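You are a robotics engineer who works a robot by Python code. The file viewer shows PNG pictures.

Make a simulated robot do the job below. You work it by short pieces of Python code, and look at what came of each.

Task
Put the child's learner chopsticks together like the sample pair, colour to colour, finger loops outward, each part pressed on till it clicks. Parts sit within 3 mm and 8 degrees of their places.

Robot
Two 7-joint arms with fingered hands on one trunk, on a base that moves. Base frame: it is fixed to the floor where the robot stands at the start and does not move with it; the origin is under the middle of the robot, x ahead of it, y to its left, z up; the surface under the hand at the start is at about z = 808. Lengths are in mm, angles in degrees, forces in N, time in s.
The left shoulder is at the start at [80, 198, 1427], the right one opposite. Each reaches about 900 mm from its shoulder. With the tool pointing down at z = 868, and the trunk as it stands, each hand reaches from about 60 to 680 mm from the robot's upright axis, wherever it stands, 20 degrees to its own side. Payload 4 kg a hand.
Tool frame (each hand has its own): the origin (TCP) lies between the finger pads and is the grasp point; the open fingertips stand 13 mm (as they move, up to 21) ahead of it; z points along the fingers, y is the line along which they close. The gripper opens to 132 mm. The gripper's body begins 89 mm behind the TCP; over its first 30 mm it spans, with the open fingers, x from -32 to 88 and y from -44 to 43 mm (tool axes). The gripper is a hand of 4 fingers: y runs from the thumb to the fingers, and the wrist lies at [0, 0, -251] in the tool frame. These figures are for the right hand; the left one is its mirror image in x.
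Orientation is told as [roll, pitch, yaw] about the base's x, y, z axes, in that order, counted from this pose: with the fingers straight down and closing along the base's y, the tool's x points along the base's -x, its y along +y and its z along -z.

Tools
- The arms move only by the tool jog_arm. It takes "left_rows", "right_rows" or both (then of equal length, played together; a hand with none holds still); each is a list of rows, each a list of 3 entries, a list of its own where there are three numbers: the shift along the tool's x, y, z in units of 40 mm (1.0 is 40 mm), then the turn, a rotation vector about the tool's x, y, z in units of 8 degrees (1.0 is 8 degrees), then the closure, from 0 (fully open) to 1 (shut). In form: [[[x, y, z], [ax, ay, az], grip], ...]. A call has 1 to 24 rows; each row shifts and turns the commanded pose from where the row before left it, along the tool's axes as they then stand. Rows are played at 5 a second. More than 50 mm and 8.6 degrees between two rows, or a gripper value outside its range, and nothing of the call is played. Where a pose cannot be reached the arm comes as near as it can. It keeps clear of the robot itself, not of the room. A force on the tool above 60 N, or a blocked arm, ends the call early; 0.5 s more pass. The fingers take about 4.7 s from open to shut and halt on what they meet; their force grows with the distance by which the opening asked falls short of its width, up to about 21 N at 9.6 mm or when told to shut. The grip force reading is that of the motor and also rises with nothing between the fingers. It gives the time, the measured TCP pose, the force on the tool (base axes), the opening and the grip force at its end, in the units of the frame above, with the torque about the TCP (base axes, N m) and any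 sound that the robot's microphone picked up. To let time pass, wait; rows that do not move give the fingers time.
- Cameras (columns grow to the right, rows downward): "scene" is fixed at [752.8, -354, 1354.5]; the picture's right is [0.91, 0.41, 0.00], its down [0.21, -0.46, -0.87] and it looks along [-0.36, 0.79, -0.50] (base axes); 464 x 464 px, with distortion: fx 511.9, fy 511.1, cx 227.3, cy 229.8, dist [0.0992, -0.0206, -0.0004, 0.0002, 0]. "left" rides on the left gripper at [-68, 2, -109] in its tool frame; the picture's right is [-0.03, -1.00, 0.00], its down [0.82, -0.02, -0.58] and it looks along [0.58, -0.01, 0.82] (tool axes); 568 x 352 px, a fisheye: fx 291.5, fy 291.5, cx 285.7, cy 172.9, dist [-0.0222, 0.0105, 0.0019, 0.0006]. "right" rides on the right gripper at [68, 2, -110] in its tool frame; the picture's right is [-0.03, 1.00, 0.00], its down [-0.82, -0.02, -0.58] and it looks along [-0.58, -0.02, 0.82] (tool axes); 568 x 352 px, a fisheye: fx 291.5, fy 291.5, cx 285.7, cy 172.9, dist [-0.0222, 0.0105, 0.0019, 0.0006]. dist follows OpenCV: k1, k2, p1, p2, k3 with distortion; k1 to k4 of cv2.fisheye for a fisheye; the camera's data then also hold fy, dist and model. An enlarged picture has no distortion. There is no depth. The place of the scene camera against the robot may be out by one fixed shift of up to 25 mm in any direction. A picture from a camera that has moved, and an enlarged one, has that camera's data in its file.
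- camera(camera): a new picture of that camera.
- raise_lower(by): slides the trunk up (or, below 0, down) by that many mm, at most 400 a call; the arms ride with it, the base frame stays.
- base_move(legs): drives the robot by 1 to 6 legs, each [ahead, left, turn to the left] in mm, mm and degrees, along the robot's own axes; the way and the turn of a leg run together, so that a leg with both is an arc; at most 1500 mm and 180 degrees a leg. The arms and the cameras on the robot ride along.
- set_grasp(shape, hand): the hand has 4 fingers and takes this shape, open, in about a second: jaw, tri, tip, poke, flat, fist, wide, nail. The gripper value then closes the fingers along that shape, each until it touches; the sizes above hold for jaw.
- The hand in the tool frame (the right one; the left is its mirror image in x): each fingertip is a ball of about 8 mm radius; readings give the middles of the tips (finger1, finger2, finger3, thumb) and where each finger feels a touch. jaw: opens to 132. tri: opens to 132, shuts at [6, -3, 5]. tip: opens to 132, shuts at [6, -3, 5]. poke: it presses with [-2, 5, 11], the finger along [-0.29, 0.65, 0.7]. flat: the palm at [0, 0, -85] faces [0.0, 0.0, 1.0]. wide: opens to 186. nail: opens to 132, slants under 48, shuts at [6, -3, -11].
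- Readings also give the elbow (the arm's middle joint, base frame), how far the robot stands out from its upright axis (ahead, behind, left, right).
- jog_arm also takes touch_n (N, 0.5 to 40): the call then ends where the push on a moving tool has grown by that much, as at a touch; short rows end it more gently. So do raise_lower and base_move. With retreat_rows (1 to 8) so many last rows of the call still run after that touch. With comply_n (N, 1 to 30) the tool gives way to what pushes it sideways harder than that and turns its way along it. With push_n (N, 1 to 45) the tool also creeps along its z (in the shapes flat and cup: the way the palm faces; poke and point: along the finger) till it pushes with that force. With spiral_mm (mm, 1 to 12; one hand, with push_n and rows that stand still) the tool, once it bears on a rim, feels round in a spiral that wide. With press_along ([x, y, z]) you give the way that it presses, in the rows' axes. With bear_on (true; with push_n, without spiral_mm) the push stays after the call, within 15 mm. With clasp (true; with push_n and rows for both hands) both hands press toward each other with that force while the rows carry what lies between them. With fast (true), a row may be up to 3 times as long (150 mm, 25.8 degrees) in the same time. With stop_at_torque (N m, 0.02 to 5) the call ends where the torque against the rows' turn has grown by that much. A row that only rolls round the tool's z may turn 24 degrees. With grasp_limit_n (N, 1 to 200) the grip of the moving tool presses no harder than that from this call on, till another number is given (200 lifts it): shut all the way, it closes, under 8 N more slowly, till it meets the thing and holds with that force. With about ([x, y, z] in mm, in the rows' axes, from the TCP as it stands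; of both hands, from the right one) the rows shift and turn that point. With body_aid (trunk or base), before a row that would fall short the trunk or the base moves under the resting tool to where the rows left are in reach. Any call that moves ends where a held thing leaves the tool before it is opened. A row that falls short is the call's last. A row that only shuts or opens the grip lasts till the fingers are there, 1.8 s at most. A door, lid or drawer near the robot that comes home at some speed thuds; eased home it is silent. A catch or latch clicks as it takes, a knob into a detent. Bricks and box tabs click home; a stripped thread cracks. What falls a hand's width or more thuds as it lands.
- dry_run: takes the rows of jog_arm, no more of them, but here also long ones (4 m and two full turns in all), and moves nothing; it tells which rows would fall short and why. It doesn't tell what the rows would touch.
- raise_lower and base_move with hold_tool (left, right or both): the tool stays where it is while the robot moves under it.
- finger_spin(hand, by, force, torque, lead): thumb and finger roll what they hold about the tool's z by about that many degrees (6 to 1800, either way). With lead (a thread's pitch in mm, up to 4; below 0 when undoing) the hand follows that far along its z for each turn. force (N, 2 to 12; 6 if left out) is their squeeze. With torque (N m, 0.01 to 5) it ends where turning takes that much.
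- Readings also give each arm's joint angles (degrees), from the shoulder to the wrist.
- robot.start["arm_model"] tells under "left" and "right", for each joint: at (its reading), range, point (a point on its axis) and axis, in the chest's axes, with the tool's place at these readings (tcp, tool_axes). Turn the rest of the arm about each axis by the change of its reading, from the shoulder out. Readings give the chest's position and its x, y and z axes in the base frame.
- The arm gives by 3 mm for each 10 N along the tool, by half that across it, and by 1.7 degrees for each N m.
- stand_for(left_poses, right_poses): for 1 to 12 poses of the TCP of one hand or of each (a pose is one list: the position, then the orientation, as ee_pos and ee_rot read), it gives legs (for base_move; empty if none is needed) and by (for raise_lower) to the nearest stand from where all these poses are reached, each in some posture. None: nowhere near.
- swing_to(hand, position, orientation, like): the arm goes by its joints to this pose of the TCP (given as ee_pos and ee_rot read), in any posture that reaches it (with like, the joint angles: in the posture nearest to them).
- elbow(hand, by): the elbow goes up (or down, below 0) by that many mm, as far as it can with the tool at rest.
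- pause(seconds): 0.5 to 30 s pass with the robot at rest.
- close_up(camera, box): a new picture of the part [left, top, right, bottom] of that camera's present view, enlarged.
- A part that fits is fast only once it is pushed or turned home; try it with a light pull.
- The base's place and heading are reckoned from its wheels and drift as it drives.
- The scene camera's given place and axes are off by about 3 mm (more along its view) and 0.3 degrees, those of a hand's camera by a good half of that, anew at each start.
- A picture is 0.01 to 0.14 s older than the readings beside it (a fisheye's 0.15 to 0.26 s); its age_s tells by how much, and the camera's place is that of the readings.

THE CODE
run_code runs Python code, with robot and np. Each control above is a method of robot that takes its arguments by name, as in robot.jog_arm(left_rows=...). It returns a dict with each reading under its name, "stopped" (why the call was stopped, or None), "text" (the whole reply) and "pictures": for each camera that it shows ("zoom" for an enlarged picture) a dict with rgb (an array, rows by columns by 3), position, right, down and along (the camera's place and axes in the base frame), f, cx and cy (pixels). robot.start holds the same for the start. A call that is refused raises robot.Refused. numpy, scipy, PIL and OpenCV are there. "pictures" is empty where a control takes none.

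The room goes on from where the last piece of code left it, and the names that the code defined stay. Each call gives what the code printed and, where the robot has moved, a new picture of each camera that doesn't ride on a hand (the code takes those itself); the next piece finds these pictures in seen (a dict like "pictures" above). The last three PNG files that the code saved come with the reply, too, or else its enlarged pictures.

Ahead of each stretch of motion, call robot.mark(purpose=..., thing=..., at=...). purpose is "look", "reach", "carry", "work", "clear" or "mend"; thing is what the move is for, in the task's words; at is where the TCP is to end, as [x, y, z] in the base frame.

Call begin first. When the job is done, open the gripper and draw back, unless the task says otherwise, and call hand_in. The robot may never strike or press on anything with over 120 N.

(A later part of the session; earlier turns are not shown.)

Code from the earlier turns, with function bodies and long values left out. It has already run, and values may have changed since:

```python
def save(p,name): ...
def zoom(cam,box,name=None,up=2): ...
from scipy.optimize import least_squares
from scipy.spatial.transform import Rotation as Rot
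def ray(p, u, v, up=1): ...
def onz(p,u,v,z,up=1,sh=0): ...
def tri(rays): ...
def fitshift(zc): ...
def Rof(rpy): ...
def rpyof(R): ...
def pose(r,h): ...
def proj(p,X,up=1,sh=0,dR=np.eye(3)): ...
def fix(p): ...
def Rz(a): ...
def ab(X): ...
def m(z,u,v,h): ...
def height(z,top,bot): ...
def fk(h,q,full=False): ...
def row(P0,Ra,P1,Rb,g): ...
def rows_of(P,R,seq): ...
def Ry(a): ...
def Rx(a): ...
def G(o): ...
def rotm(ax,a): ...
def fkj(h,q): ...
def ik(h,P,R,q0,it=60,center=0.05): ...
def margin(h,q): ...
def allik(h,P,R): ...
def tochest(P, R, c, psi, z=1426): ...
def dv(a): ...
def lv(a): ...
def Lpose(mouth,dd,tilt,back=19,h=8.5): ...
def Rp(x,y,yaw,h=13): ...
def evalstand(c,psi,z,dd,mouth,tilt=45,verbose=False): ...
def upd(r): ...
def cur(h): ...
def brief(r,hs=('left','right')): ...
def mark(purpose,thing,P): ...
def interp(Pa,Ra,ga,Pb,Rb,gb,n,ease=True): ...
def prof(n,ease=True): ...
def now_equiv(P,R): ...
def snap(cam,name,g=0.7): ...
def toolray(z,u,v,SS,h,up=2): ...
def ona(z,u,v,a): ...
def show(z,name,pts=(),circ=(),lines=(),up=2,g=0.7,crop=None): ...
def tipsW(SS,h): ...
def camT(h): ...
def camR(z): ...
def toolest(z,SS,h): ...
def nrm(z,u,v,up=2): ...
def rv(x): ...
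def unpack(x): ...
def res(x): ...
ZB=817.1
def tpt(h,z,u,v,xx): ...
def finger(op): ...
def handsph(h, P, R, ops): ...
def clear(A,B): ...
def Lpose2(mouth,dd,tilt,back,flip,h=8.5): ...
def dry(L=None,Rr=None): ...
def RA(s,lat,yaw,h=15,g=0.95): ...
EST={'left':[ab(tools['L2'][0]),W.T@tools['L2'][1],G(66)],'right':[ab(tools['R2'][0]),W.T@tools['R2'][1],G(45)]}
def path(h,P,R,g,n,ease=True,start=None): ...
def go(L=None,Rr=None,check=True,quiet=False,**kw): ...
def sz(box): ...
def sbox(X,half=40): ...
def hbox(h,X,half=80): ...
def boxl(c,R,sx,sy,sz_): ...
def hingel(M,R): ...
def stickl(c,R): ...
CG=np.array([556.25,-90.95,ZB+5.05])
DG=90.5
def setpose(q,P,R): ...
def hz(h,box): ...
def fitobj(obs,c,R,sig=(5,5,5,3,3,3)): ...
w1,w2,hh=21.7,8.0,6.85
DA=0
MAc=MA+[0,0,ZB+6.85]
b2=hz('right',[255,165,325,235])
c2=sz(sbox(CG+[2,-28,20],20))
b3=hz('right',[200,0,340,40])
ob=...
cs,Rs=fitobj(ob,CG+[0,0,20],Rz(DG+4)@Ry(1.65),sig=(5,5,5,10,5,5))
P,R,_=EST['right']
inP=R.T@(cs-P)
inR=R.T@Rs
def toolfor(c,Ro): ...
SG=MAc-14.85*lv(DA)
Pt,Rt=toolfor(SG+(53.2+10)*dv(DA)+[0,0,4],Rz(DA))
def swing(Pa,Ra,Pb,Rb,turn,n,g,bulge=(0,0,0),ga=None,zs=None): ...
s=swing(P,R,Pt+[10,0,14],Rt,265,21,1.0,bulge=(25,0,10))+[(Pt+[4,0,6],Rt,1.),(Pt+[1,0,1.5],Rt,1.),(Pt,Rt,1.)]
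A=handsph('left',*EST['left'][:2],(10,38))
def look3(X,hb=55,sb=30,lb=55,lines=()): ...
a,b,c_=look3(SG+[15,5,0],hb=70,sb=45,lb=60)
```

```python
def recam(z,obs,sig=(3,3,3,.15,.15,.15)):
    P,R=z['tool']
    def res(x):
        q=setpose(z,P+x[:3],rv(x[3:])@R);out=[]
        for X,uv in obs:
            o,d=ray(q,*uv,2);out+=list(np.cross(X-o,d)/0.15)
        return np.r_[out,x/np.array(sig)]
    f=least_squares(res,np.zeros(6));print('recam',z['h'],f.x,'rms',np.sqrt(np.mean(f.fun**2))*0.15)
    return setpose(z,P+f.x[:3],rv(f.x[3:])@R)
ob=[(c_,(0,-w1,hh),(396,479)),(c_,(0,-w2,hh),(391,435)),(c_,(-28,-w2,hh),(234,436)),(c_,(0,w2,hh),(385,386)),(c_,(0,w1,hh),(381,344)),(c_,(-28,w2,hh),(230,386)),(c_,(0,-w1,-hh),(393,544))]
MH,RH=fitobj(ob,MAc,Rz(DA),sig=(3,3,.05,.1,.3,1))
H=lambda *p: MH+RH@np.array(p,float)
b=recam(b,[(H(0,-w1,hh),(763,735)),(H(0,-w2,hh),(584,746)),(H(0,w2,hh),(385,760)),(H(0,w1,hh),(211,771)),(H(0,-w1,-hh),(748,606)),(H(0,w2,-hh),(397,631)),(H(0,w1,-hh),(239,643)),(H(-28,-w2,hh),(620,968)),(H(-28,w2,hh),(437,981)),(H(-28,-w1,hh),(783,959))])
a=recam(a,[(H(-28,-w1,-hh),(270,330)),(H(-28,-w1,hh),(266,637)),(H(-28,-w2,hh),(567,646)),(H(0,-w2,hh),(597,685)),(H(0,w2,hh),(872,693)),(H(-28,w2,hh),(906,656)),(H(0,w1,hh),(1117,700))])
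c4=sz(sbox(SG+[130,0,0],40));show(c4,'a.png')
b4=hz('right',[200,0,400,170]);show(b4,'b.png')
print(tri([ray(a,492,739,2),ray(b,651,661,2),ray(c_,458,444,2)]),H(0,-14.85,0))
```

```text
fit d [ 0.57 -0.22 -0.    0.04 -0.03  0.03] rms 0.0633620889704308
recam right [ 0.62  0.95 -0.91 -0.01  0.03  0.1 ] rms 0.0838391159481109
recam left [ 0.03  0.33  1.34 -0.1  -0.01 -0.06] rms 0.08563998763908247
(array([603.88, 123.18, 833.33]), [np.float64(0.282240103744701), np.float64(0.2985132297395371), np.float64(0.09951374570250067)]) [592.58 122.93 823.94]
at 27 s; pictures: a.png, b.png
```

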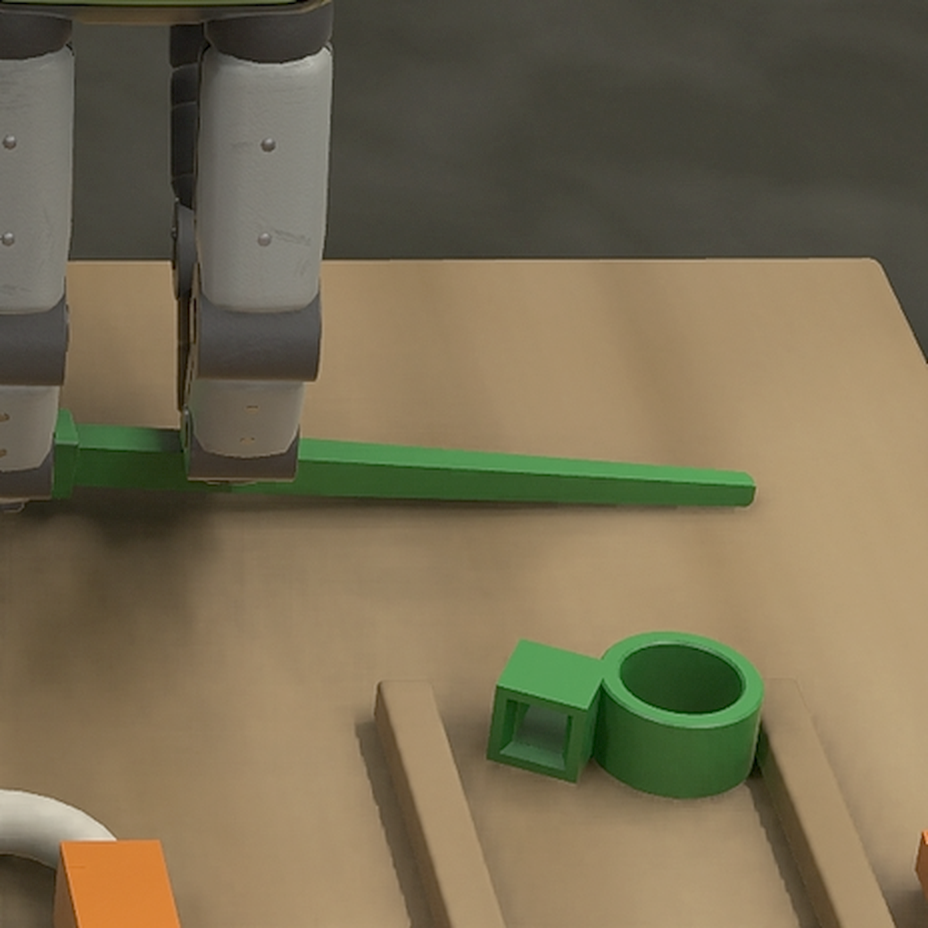

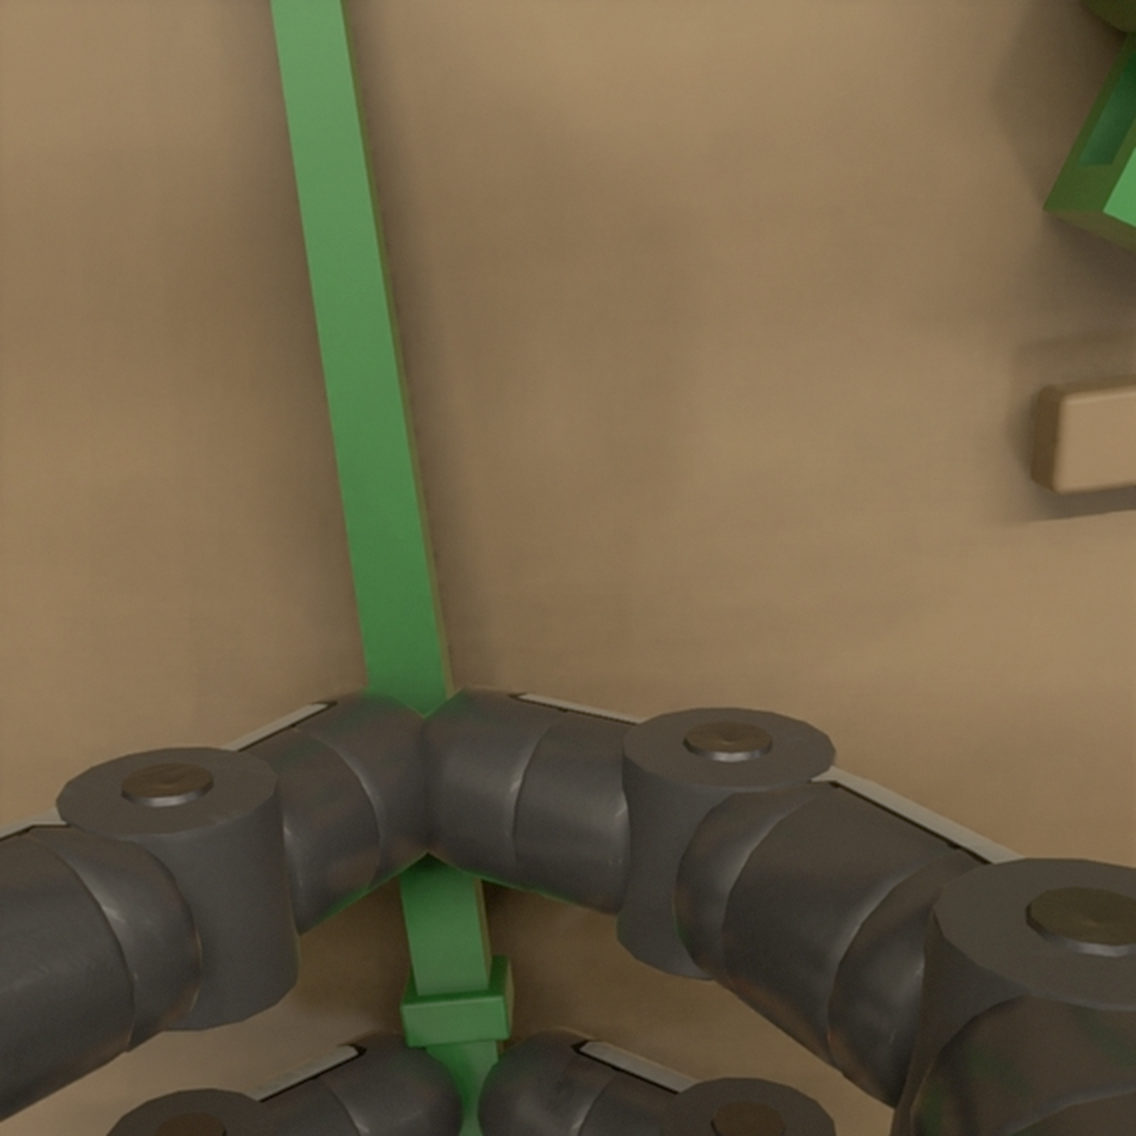

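```python
b4=setpose(b4,*b['tool'])
ob=[(a,(-53.2,0,3.1),(492,739)),(b,(-53.2,0,3.1),(651,661)),(c_,(-53.2,0,3.1),(458,444)),(b,(-2.2,4.95,4.95),(478,85)),(b,(-2.2,-4.95,4.95),(641,70)),(c4,(109.4,-1.9,1.7),(755,486)),(c_,(2.2,-4.95,4.95),(775,466)),(b4,(80,0,2.4),(309,0))]
o,d=ray(b4,309,0,2);X=o+d*(ZB+6.5-o[2])/d[2];print(X); ob[-1]=(b4,(X[0]-657,0,2.4),(309,0))
cs,Rs=fitobj(ob,np.array([657,123,827.]),Ry(3.5),sig=(5,5,5,2,5,5))
print(cs-[0,0,ZB],Rot.from_matrix(Rs).as_euler('xyz',degrees=True))
P,R,_=EST['right'];inP=R.T@(cs-P);inR=R.T@Rs
print('in true tool',[b['tool'][1].T@(cs+Rs@np.array([s,0,3.5])-b['tool'][0]) for s in(-10,26)])
SG=H(0,-14.85,0)
Pt,Rt=toolfor(H(53.2+2.5,-14.85,0.1),RH)
mark('carry','green chopstick',Pt)
go(Rr=path('right',Pt,Rt,None,4))
a,b,c_=look3(SG+[35,5,0],hb=75,sb=55,lb=60,lines=stickl(H(53.2+2.5,-14.85,0),RH))
```

```text
[737.04 125.06 823.6 ]
fit d [-0.19  0.86 -0.25 -0.67  0.34  0.58] rms 0.2726563796612377
[656.81 123.86   9.65] [-0.64  3.84  0.58]
in true tool [array([-16.66,  -0.35,   4.22]), array([18.95, -3.82,  8.19])]
t 28.5 stopped None
left P [576.59 139.17 843.9 ] rpy [ -0.1   60.2  179.91] F [ 0.35 -0.93  4.4 ] T [ 0.03 -0.05 -0.01] open 33.3 gf 20.5 
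  tips [[-17.8, 27.3, 5.1], [18.1, 5.9, -2.5], [18.0, -6.4, -2.4], [-19.0, -27.2, 4.7]] q [-47.1, -36.9, 21.9, 101.7, 115.9, 53.0, 137.9]
right P [653.28 119.61 833.  ] rpy [ -1.8    6.2  174.11] F [0.31 0.19 0.4 ] T [ 0.02 -0.01  0.04] open 6.8 gf 14.2 
  tips [[18.3, 2.3, 2.7], [-17.9, 7.9, 4.9], [-17.4, -9.2, 4.5], [18.2, -9.0, 3.3]] q [-26.1, -7.9, 59.9, 44.2, 141.9, 109.9, -85.7]
  left_touch : [[-18.6, 21.4, 5.2], None, None, [-18.9, -22.8, 6.1]]
  right_touch : [None, [-19.6, 3.1, 5.8], [-17.6, -4.7, 5.2], None]
  right joints allow a turn about the tool's z of : [260.0, -90.0]
 meas-est left [1.7  1.28 1.4 ] [ 0.05 -0.2  -0.01]
 meas-est right [-0.29 -0.32 -1.41] [ 0.18  0.04 -0.12]
at 29 s; pictures: scene, a.png, b.png, c.png
```

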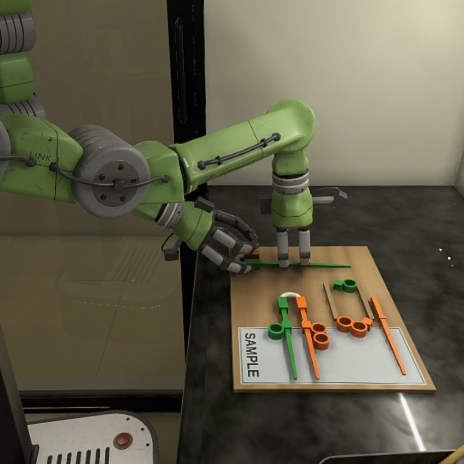

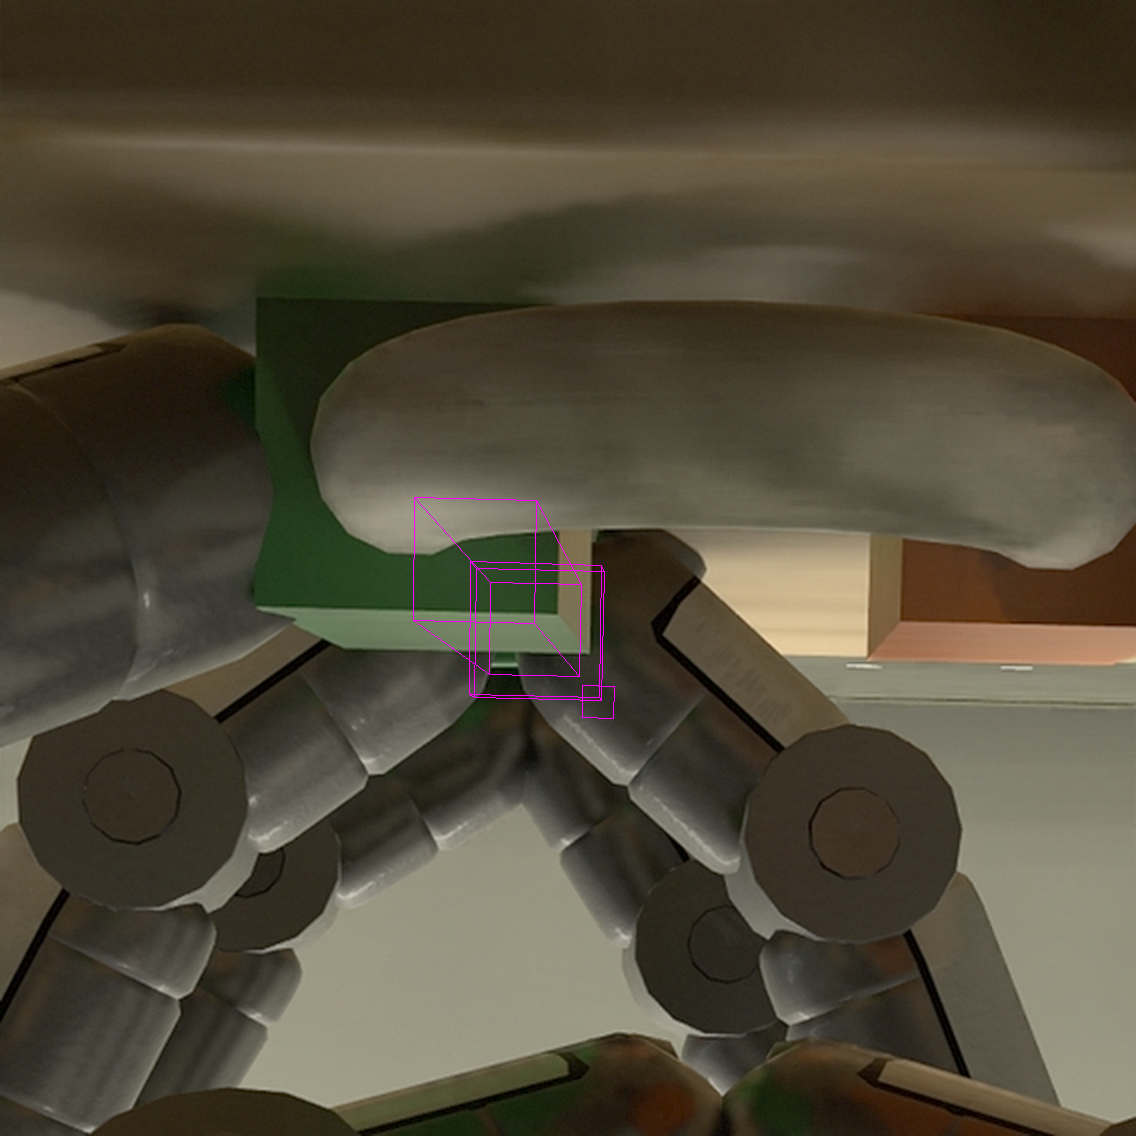

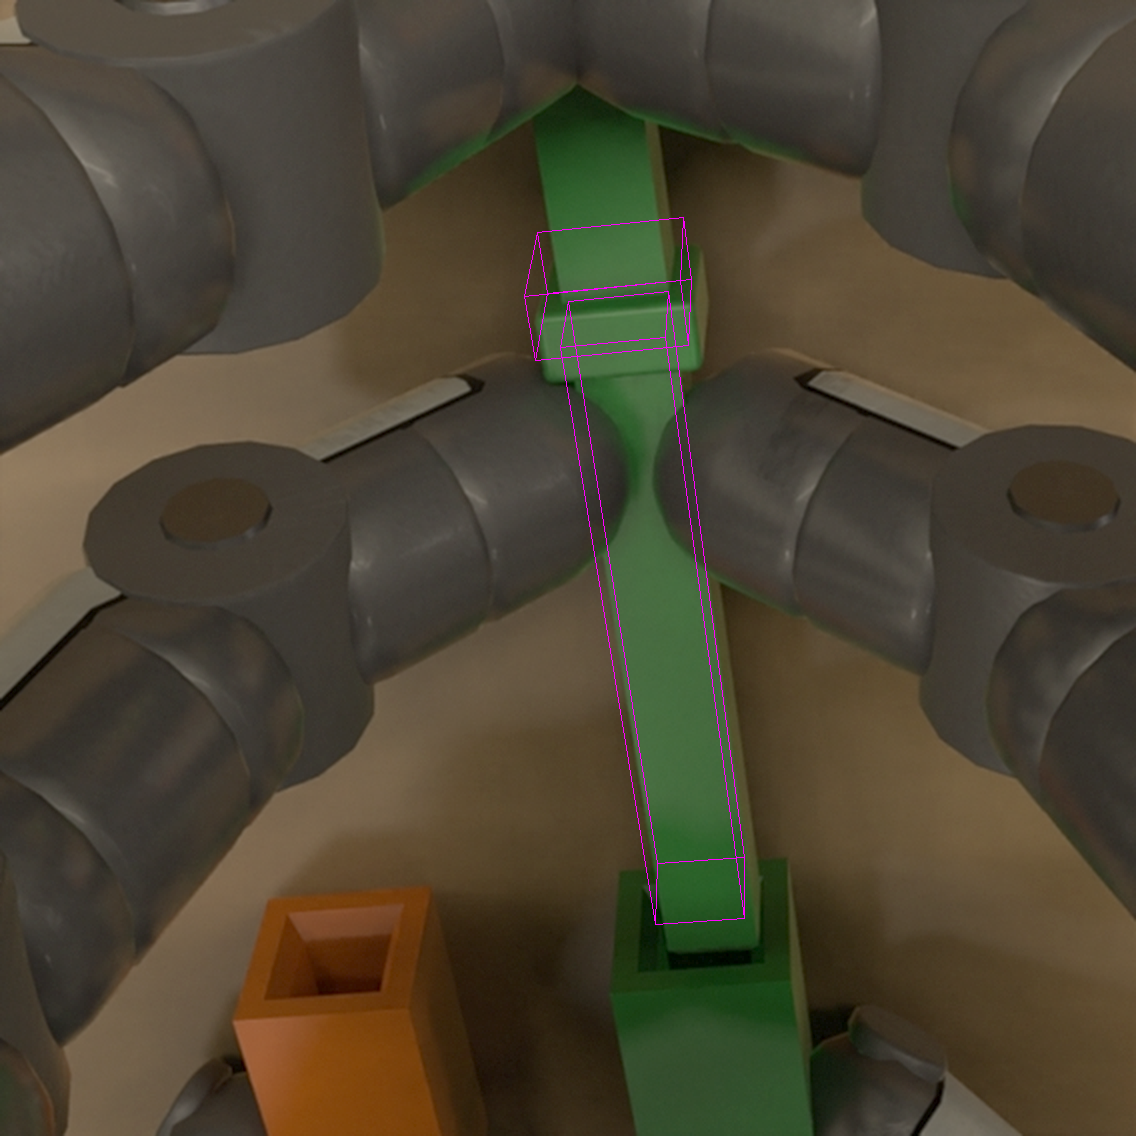

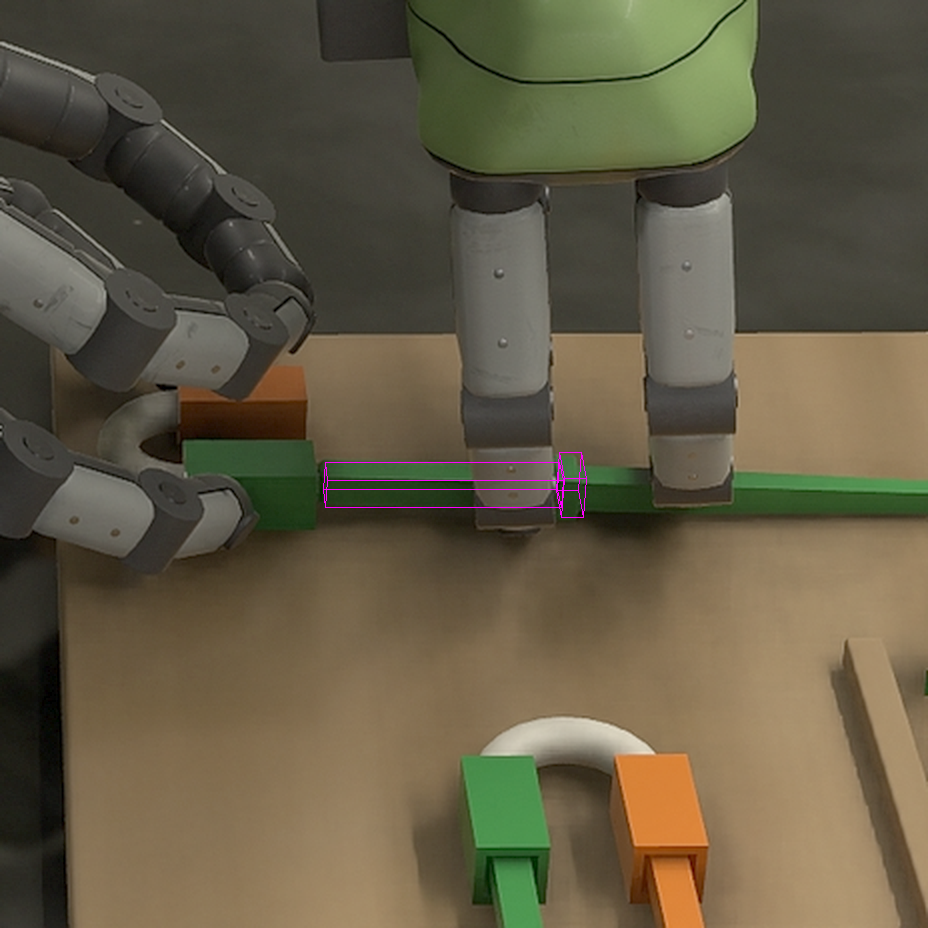

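```python
P,R,_=EST['right'];dA=RH[:,0];lA=RH[:,1]
off=np.array([0,0.5,0.4])
s=[(P+off-k*dA,R,1.) for k in(1,3,5.5,8,11,14,16.5,18.5,20,21.5,22.5,23.5,24.5)]
mark('work','green chopstick into the hinge',s[-1][0])
r=go(Rr=s,touch_n=14)
a,b,c_=look3(SG+[20,5,0],hb=75,sb=45,lb=60,lines=stickl(H(31.6,-14.85,0),RH)+hingel(MH,RH))
```

```text
t 31.6 stopped None
left P [572.4  139.87 842.5 ] rpy [ -0.4   59.8  179.51] F [-6.07 -0.53  6.2 ] T [ 0.06  0.11 -0.13] open 33.6 gf 21.0 
  tips [[-18.1, 27.1, 4.1], [18.1, 5.9, -2.5], [18.0, -6.4, -2.4], [-19.0, -27.2, 4.7]] q [-47.3, -37.3, 22.0, 102.0, 116.2, 53.3, 137.4]
right P [633.65 120.42 835.  ] rpy [ -1.8    6.8  174.01] F [ 7.9  -0.74 -0.6 ] T [-0.03 -0.16 -0.01] open 6.7 gf 14.3 
  tips [[18.3, 2.3, 2.7], [-17.9, 7.9, 4.9], [-17.4, -9.2, 4.5], [18.2, -9.0, 3.3]] q [-28.0, -13.1, 62.4, 48.0, 140.8, 110.9, -84.3]
  left_touch : [[-18.6, 21.9, 5.8], None, None, [-19.3, -22.0, 5.4]]
  right_touch : [None, [-18.4, 3.3, 6.3], [-18.2, -4.1, 5.7], None]
  right joints allow a turn about the tool's z of : [260.0, -90.0]
 meas-est left [-2.49  1.98 -0.  ] [ 0.2   0.2  -0.15]
 meas-est right [4.58 0.   0.2 ] [ 0.12 -0.56 -0.21]
at 32 s; pictures: scene, a.png, b.png, c.png
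```

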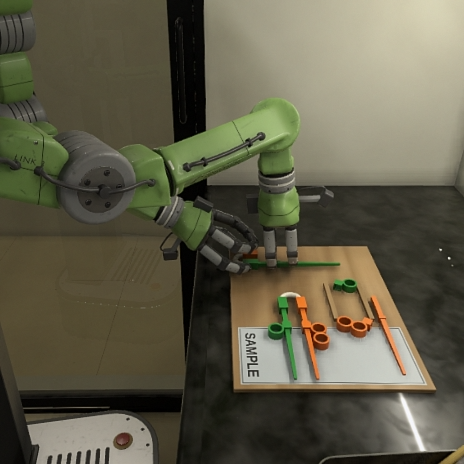

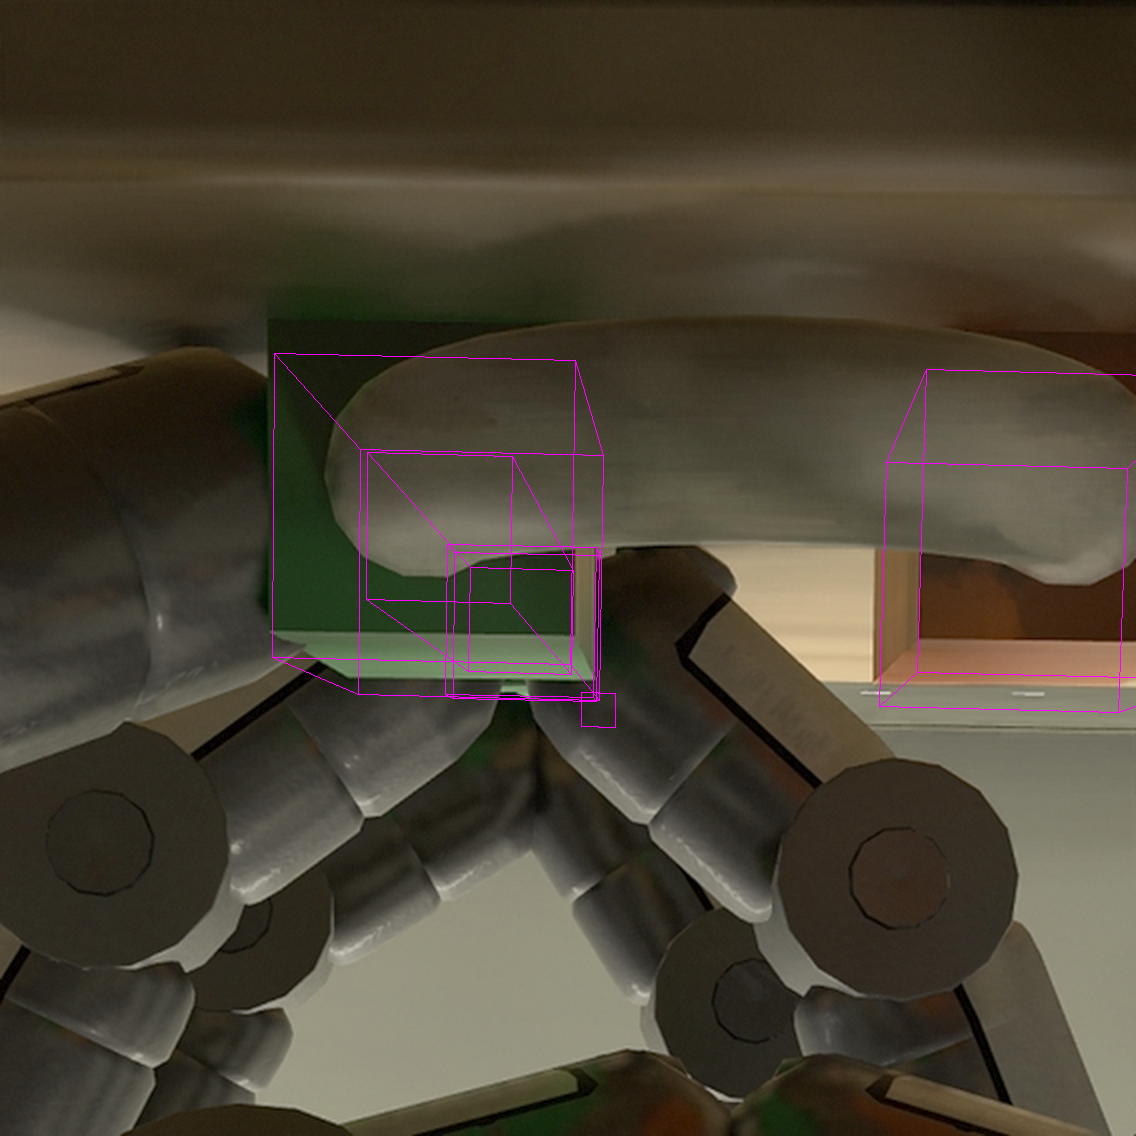

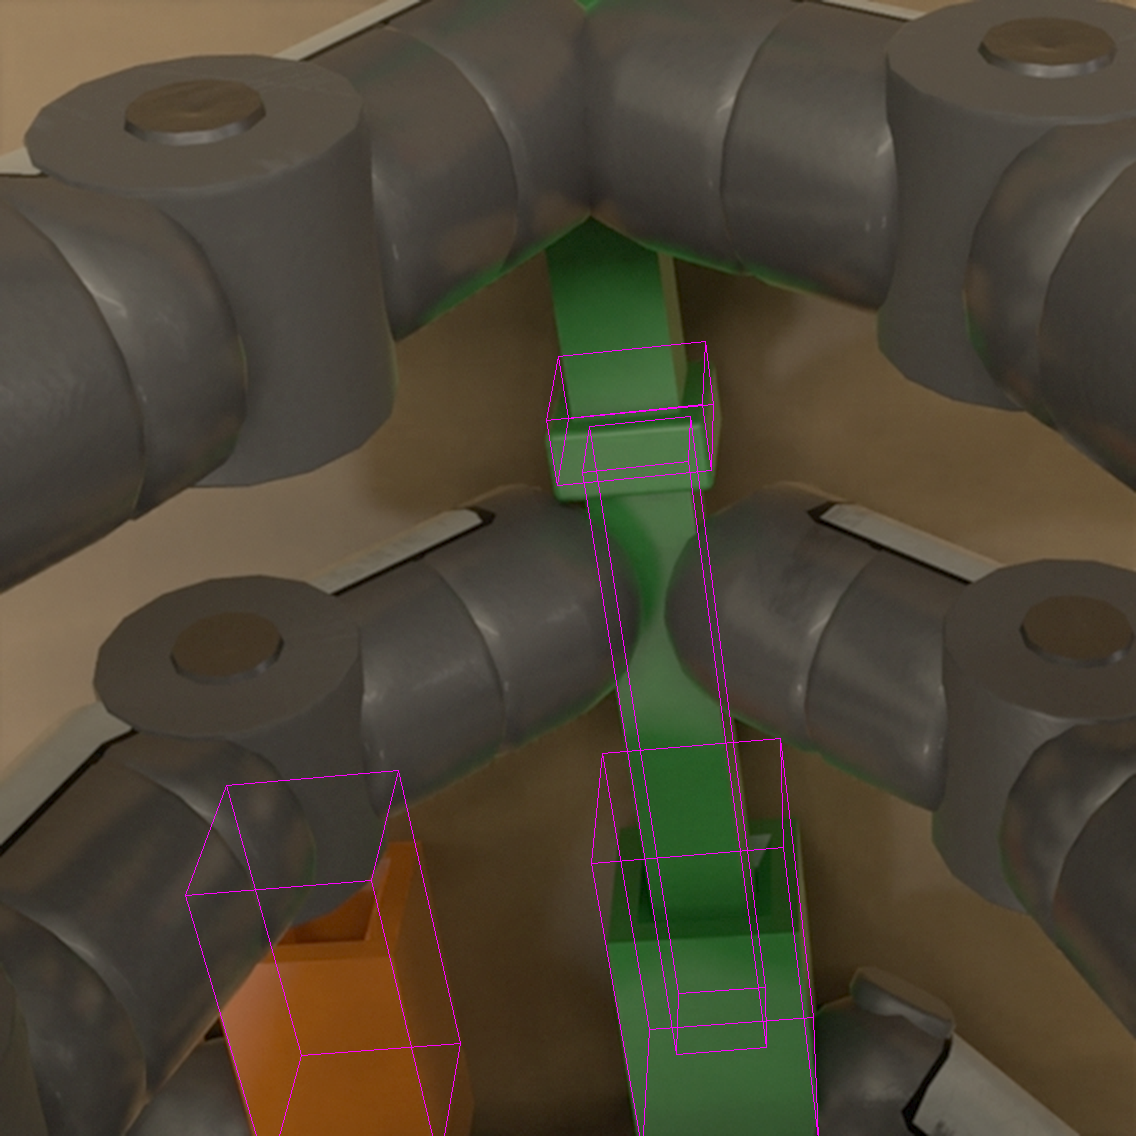

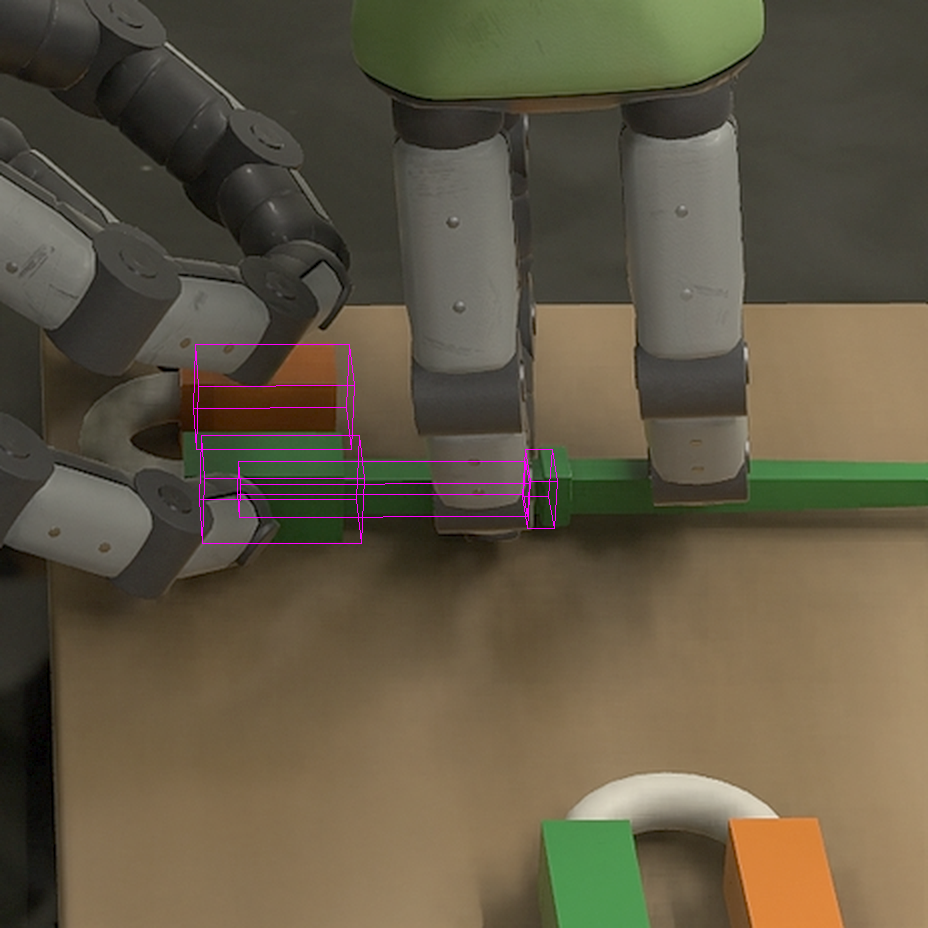

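```python
P,R,_=EST['right']
s=[(P-k*dA+np.array([0,0,-0.15*k]),R,1.) for k in(1.5,3,4.5,6,7.5)]
mark('work','green chopstick into the hinge',s[-1][0])
r=go(Rr=s,touch_n=14)
a,b,c_=look3(SG+[20,5,0],hb=75,sb=45,lb=60)
def sa(z,u,v,h): return onz(z,u,v,ZB+h,2)
```

```text
t 33.1 stopped None
left P [571.34 138.49 842.9 ] rpy [ -0.5   59.7  179.21] F [-9.53  0.06  6.1 ] T [ 0.15  0.21 -0.11] open 33.7 gf 21.0 
  tips [[-18.1, 25.9, 3.8], [18.1, 5.9, -2.5], [18.0, -6.4, -2.4], [-19.0, -27.2, 4.7]] q [-47.5, -37.5, 22.1, 102.1, 116.2, 53.5, 137.1]
right P [624.49 120.09 833.9 ] rpy [ -1.8    7.   173.91] F [8.87 0.9  0.6 ] T [-0.02 -0.11 -0.07] open 6.3 gf 14.0 
  tips [[18.3, 2.3, 2.7], [-17.9, 7.9, 4.9], [-17.7, -10.2, 4.6], [18.2, -9.0, 3.3]] q [-28.5, -14.7, 62.9, 49.2, 140.6, 111.0, -83.8]
  left_touch : [[-18.5, 22.2, 4.0], None, None, [-19.8, -22.5, 6.0]]
  right_touch : [None, [-18.3, 3.3, 5.1], [-17.8, -4.5, 5.8], None]
  right joints allow a turn about the tool's z of : [260.0, -90.0]
 meas-est left [-3.56  0.6   0.4 ] [ 0.25  0.3  -0.36]
 meas-est right [ 2.92 -0.33  0.23] [ 0.1  -0.76 -0.31]
at 33 s; pictures: scene, a.png, b.png, c.png
```

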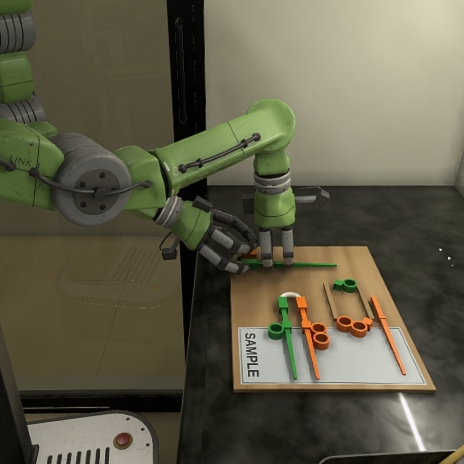

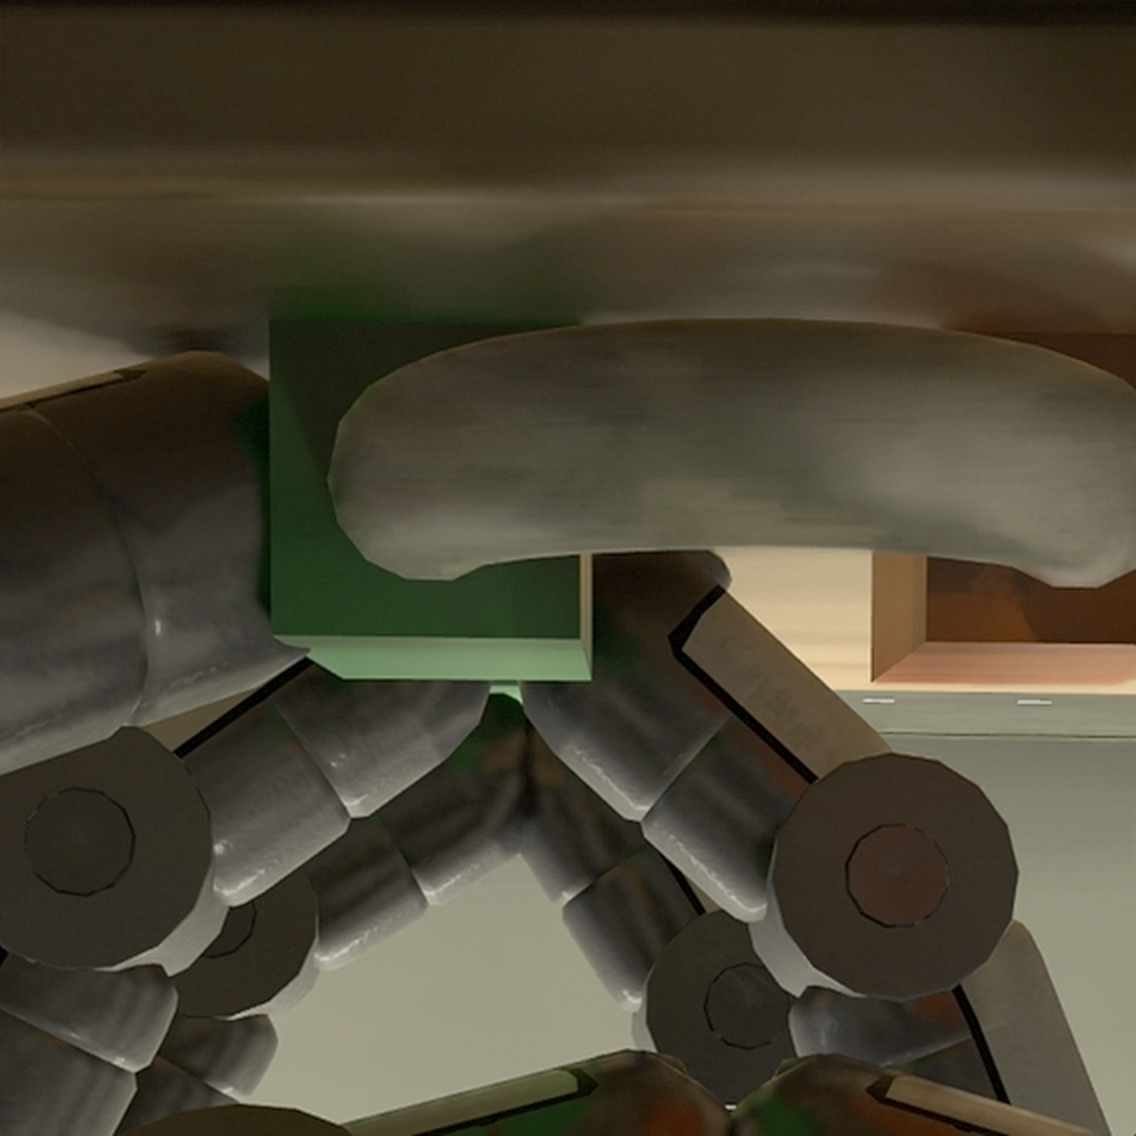

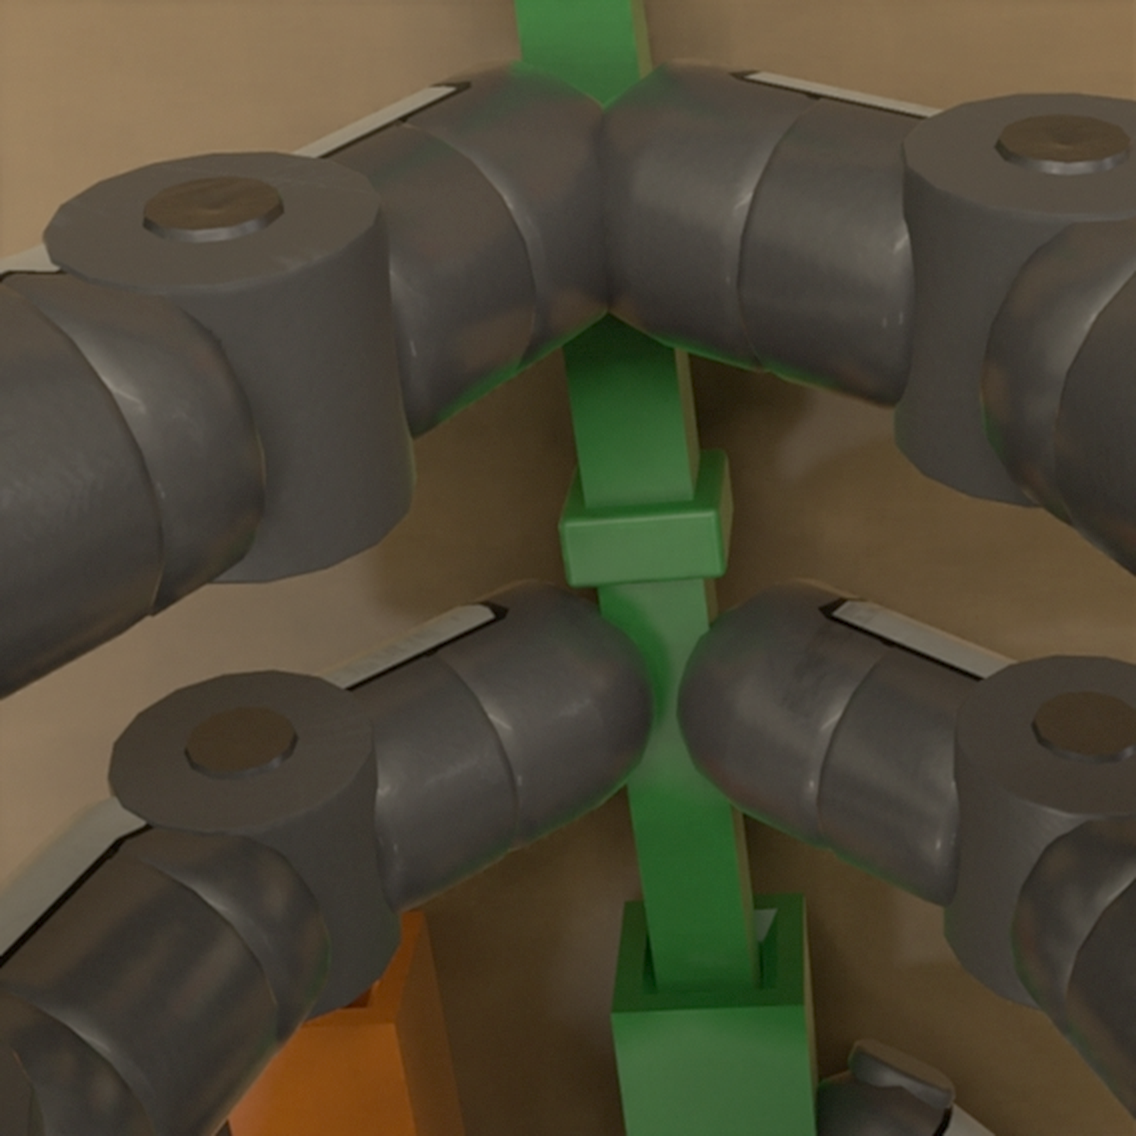

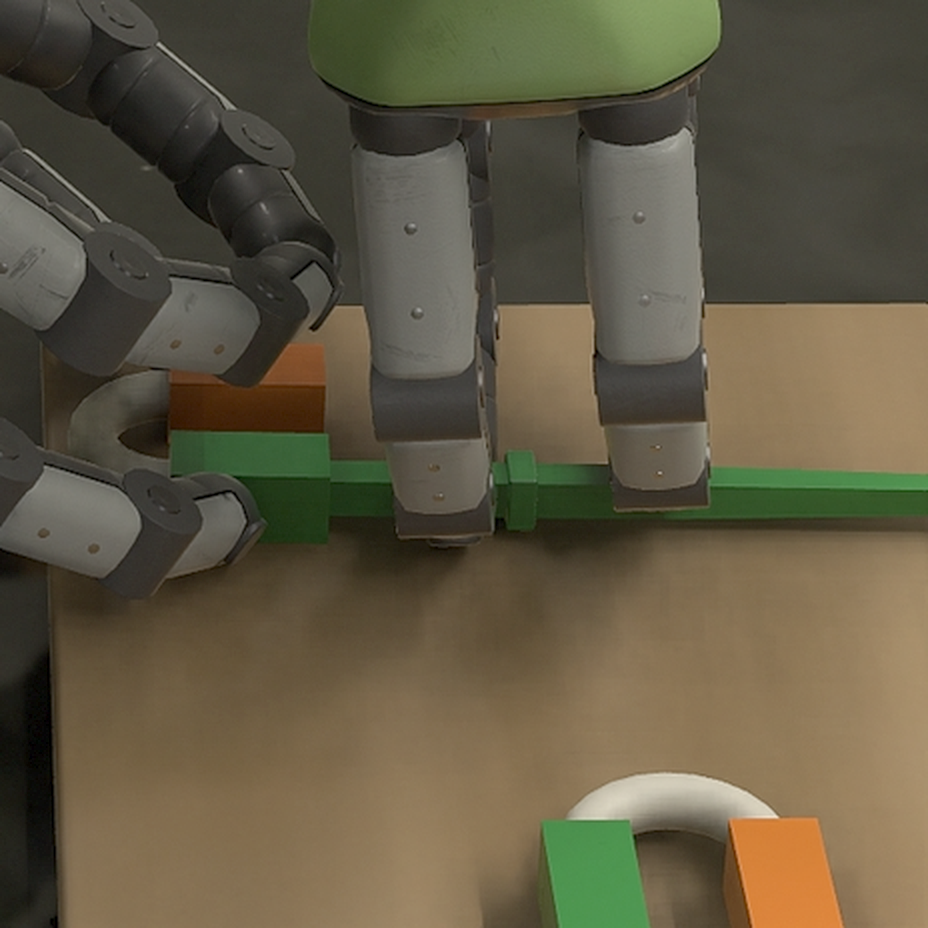

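```python
print(sa(c_,537,482,11.9)-sa(c_,330,476,13.7))
P,R,_=EST['right']
s=[(P-k*dA+np.array([0,0,-0.12*k]),R,1.) for k in(1.5,3,4.2,5.4)]
r=go(Rr=s,touch_n=12,grasp_limit_n=17)
print([l for l in r['text'].split('\n') if 'sound' in l or 'click' in l])
a,b,c_=look3(SG+[20,5,0],hb=75,sb=45,lb=60)
import os; os.remove('a.png')
```

```text
[36.36  0.76 -1.8 ]
t 34.4 stopped None
left P [571.3  138.17 842.9 ] rpy [ -0.8   59.6  178.91] F [-10.93   0.37   6.3 ] T [ 0.18  0.2  -0.19] open 33.8 gf 20.4 
  tips [[-18.1, 25.9, 3.8], [18.1, 5.9, -2.5], [18.0, -6.4, -2.4], [-19.0, -27.2, 4.7]] q [-47.5, -37.1, 21.2, 102.8, 116.4, 53.7, 136.8]
right P [621.28 122.21 833.9 ] rpy [ -1.8    7.1  173.91] F [13.27 -0.77  0.3 ] T [-0.02 -0.14 -0.09] open 6.4 gf 17.3 
  tips [[18.3, 2.3, 2.7], [-18.2, 7.3, 3.6], [-17.7, -10.2, 4.6], [18.0, -8.3, 2.9]] q [-29.0, -16.3, 65.0, 48.3, 140.9, 110.2, -83.0]
  left_touch : [[-18.4, 22.3, 3.8], None, None, [-20.2, -23.8, 5.9]]
  right_touch : [None, [-19.3, 3.0, 5.3], [-17.8, -4.6, 6.3], None]
  right joints allow a turn about the tool's z of : [260.0, -90.0]
  heard : snap
 meas-est left [-3.59  0.29  0.4 ] [ 0.41  0.4  -0.4 ]
 meas-est right [5.11 1.8  0.88] [ 0.09 -0.86 -0.31]
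[]
at 34 s; pictures: scene, b.png, c.png
```

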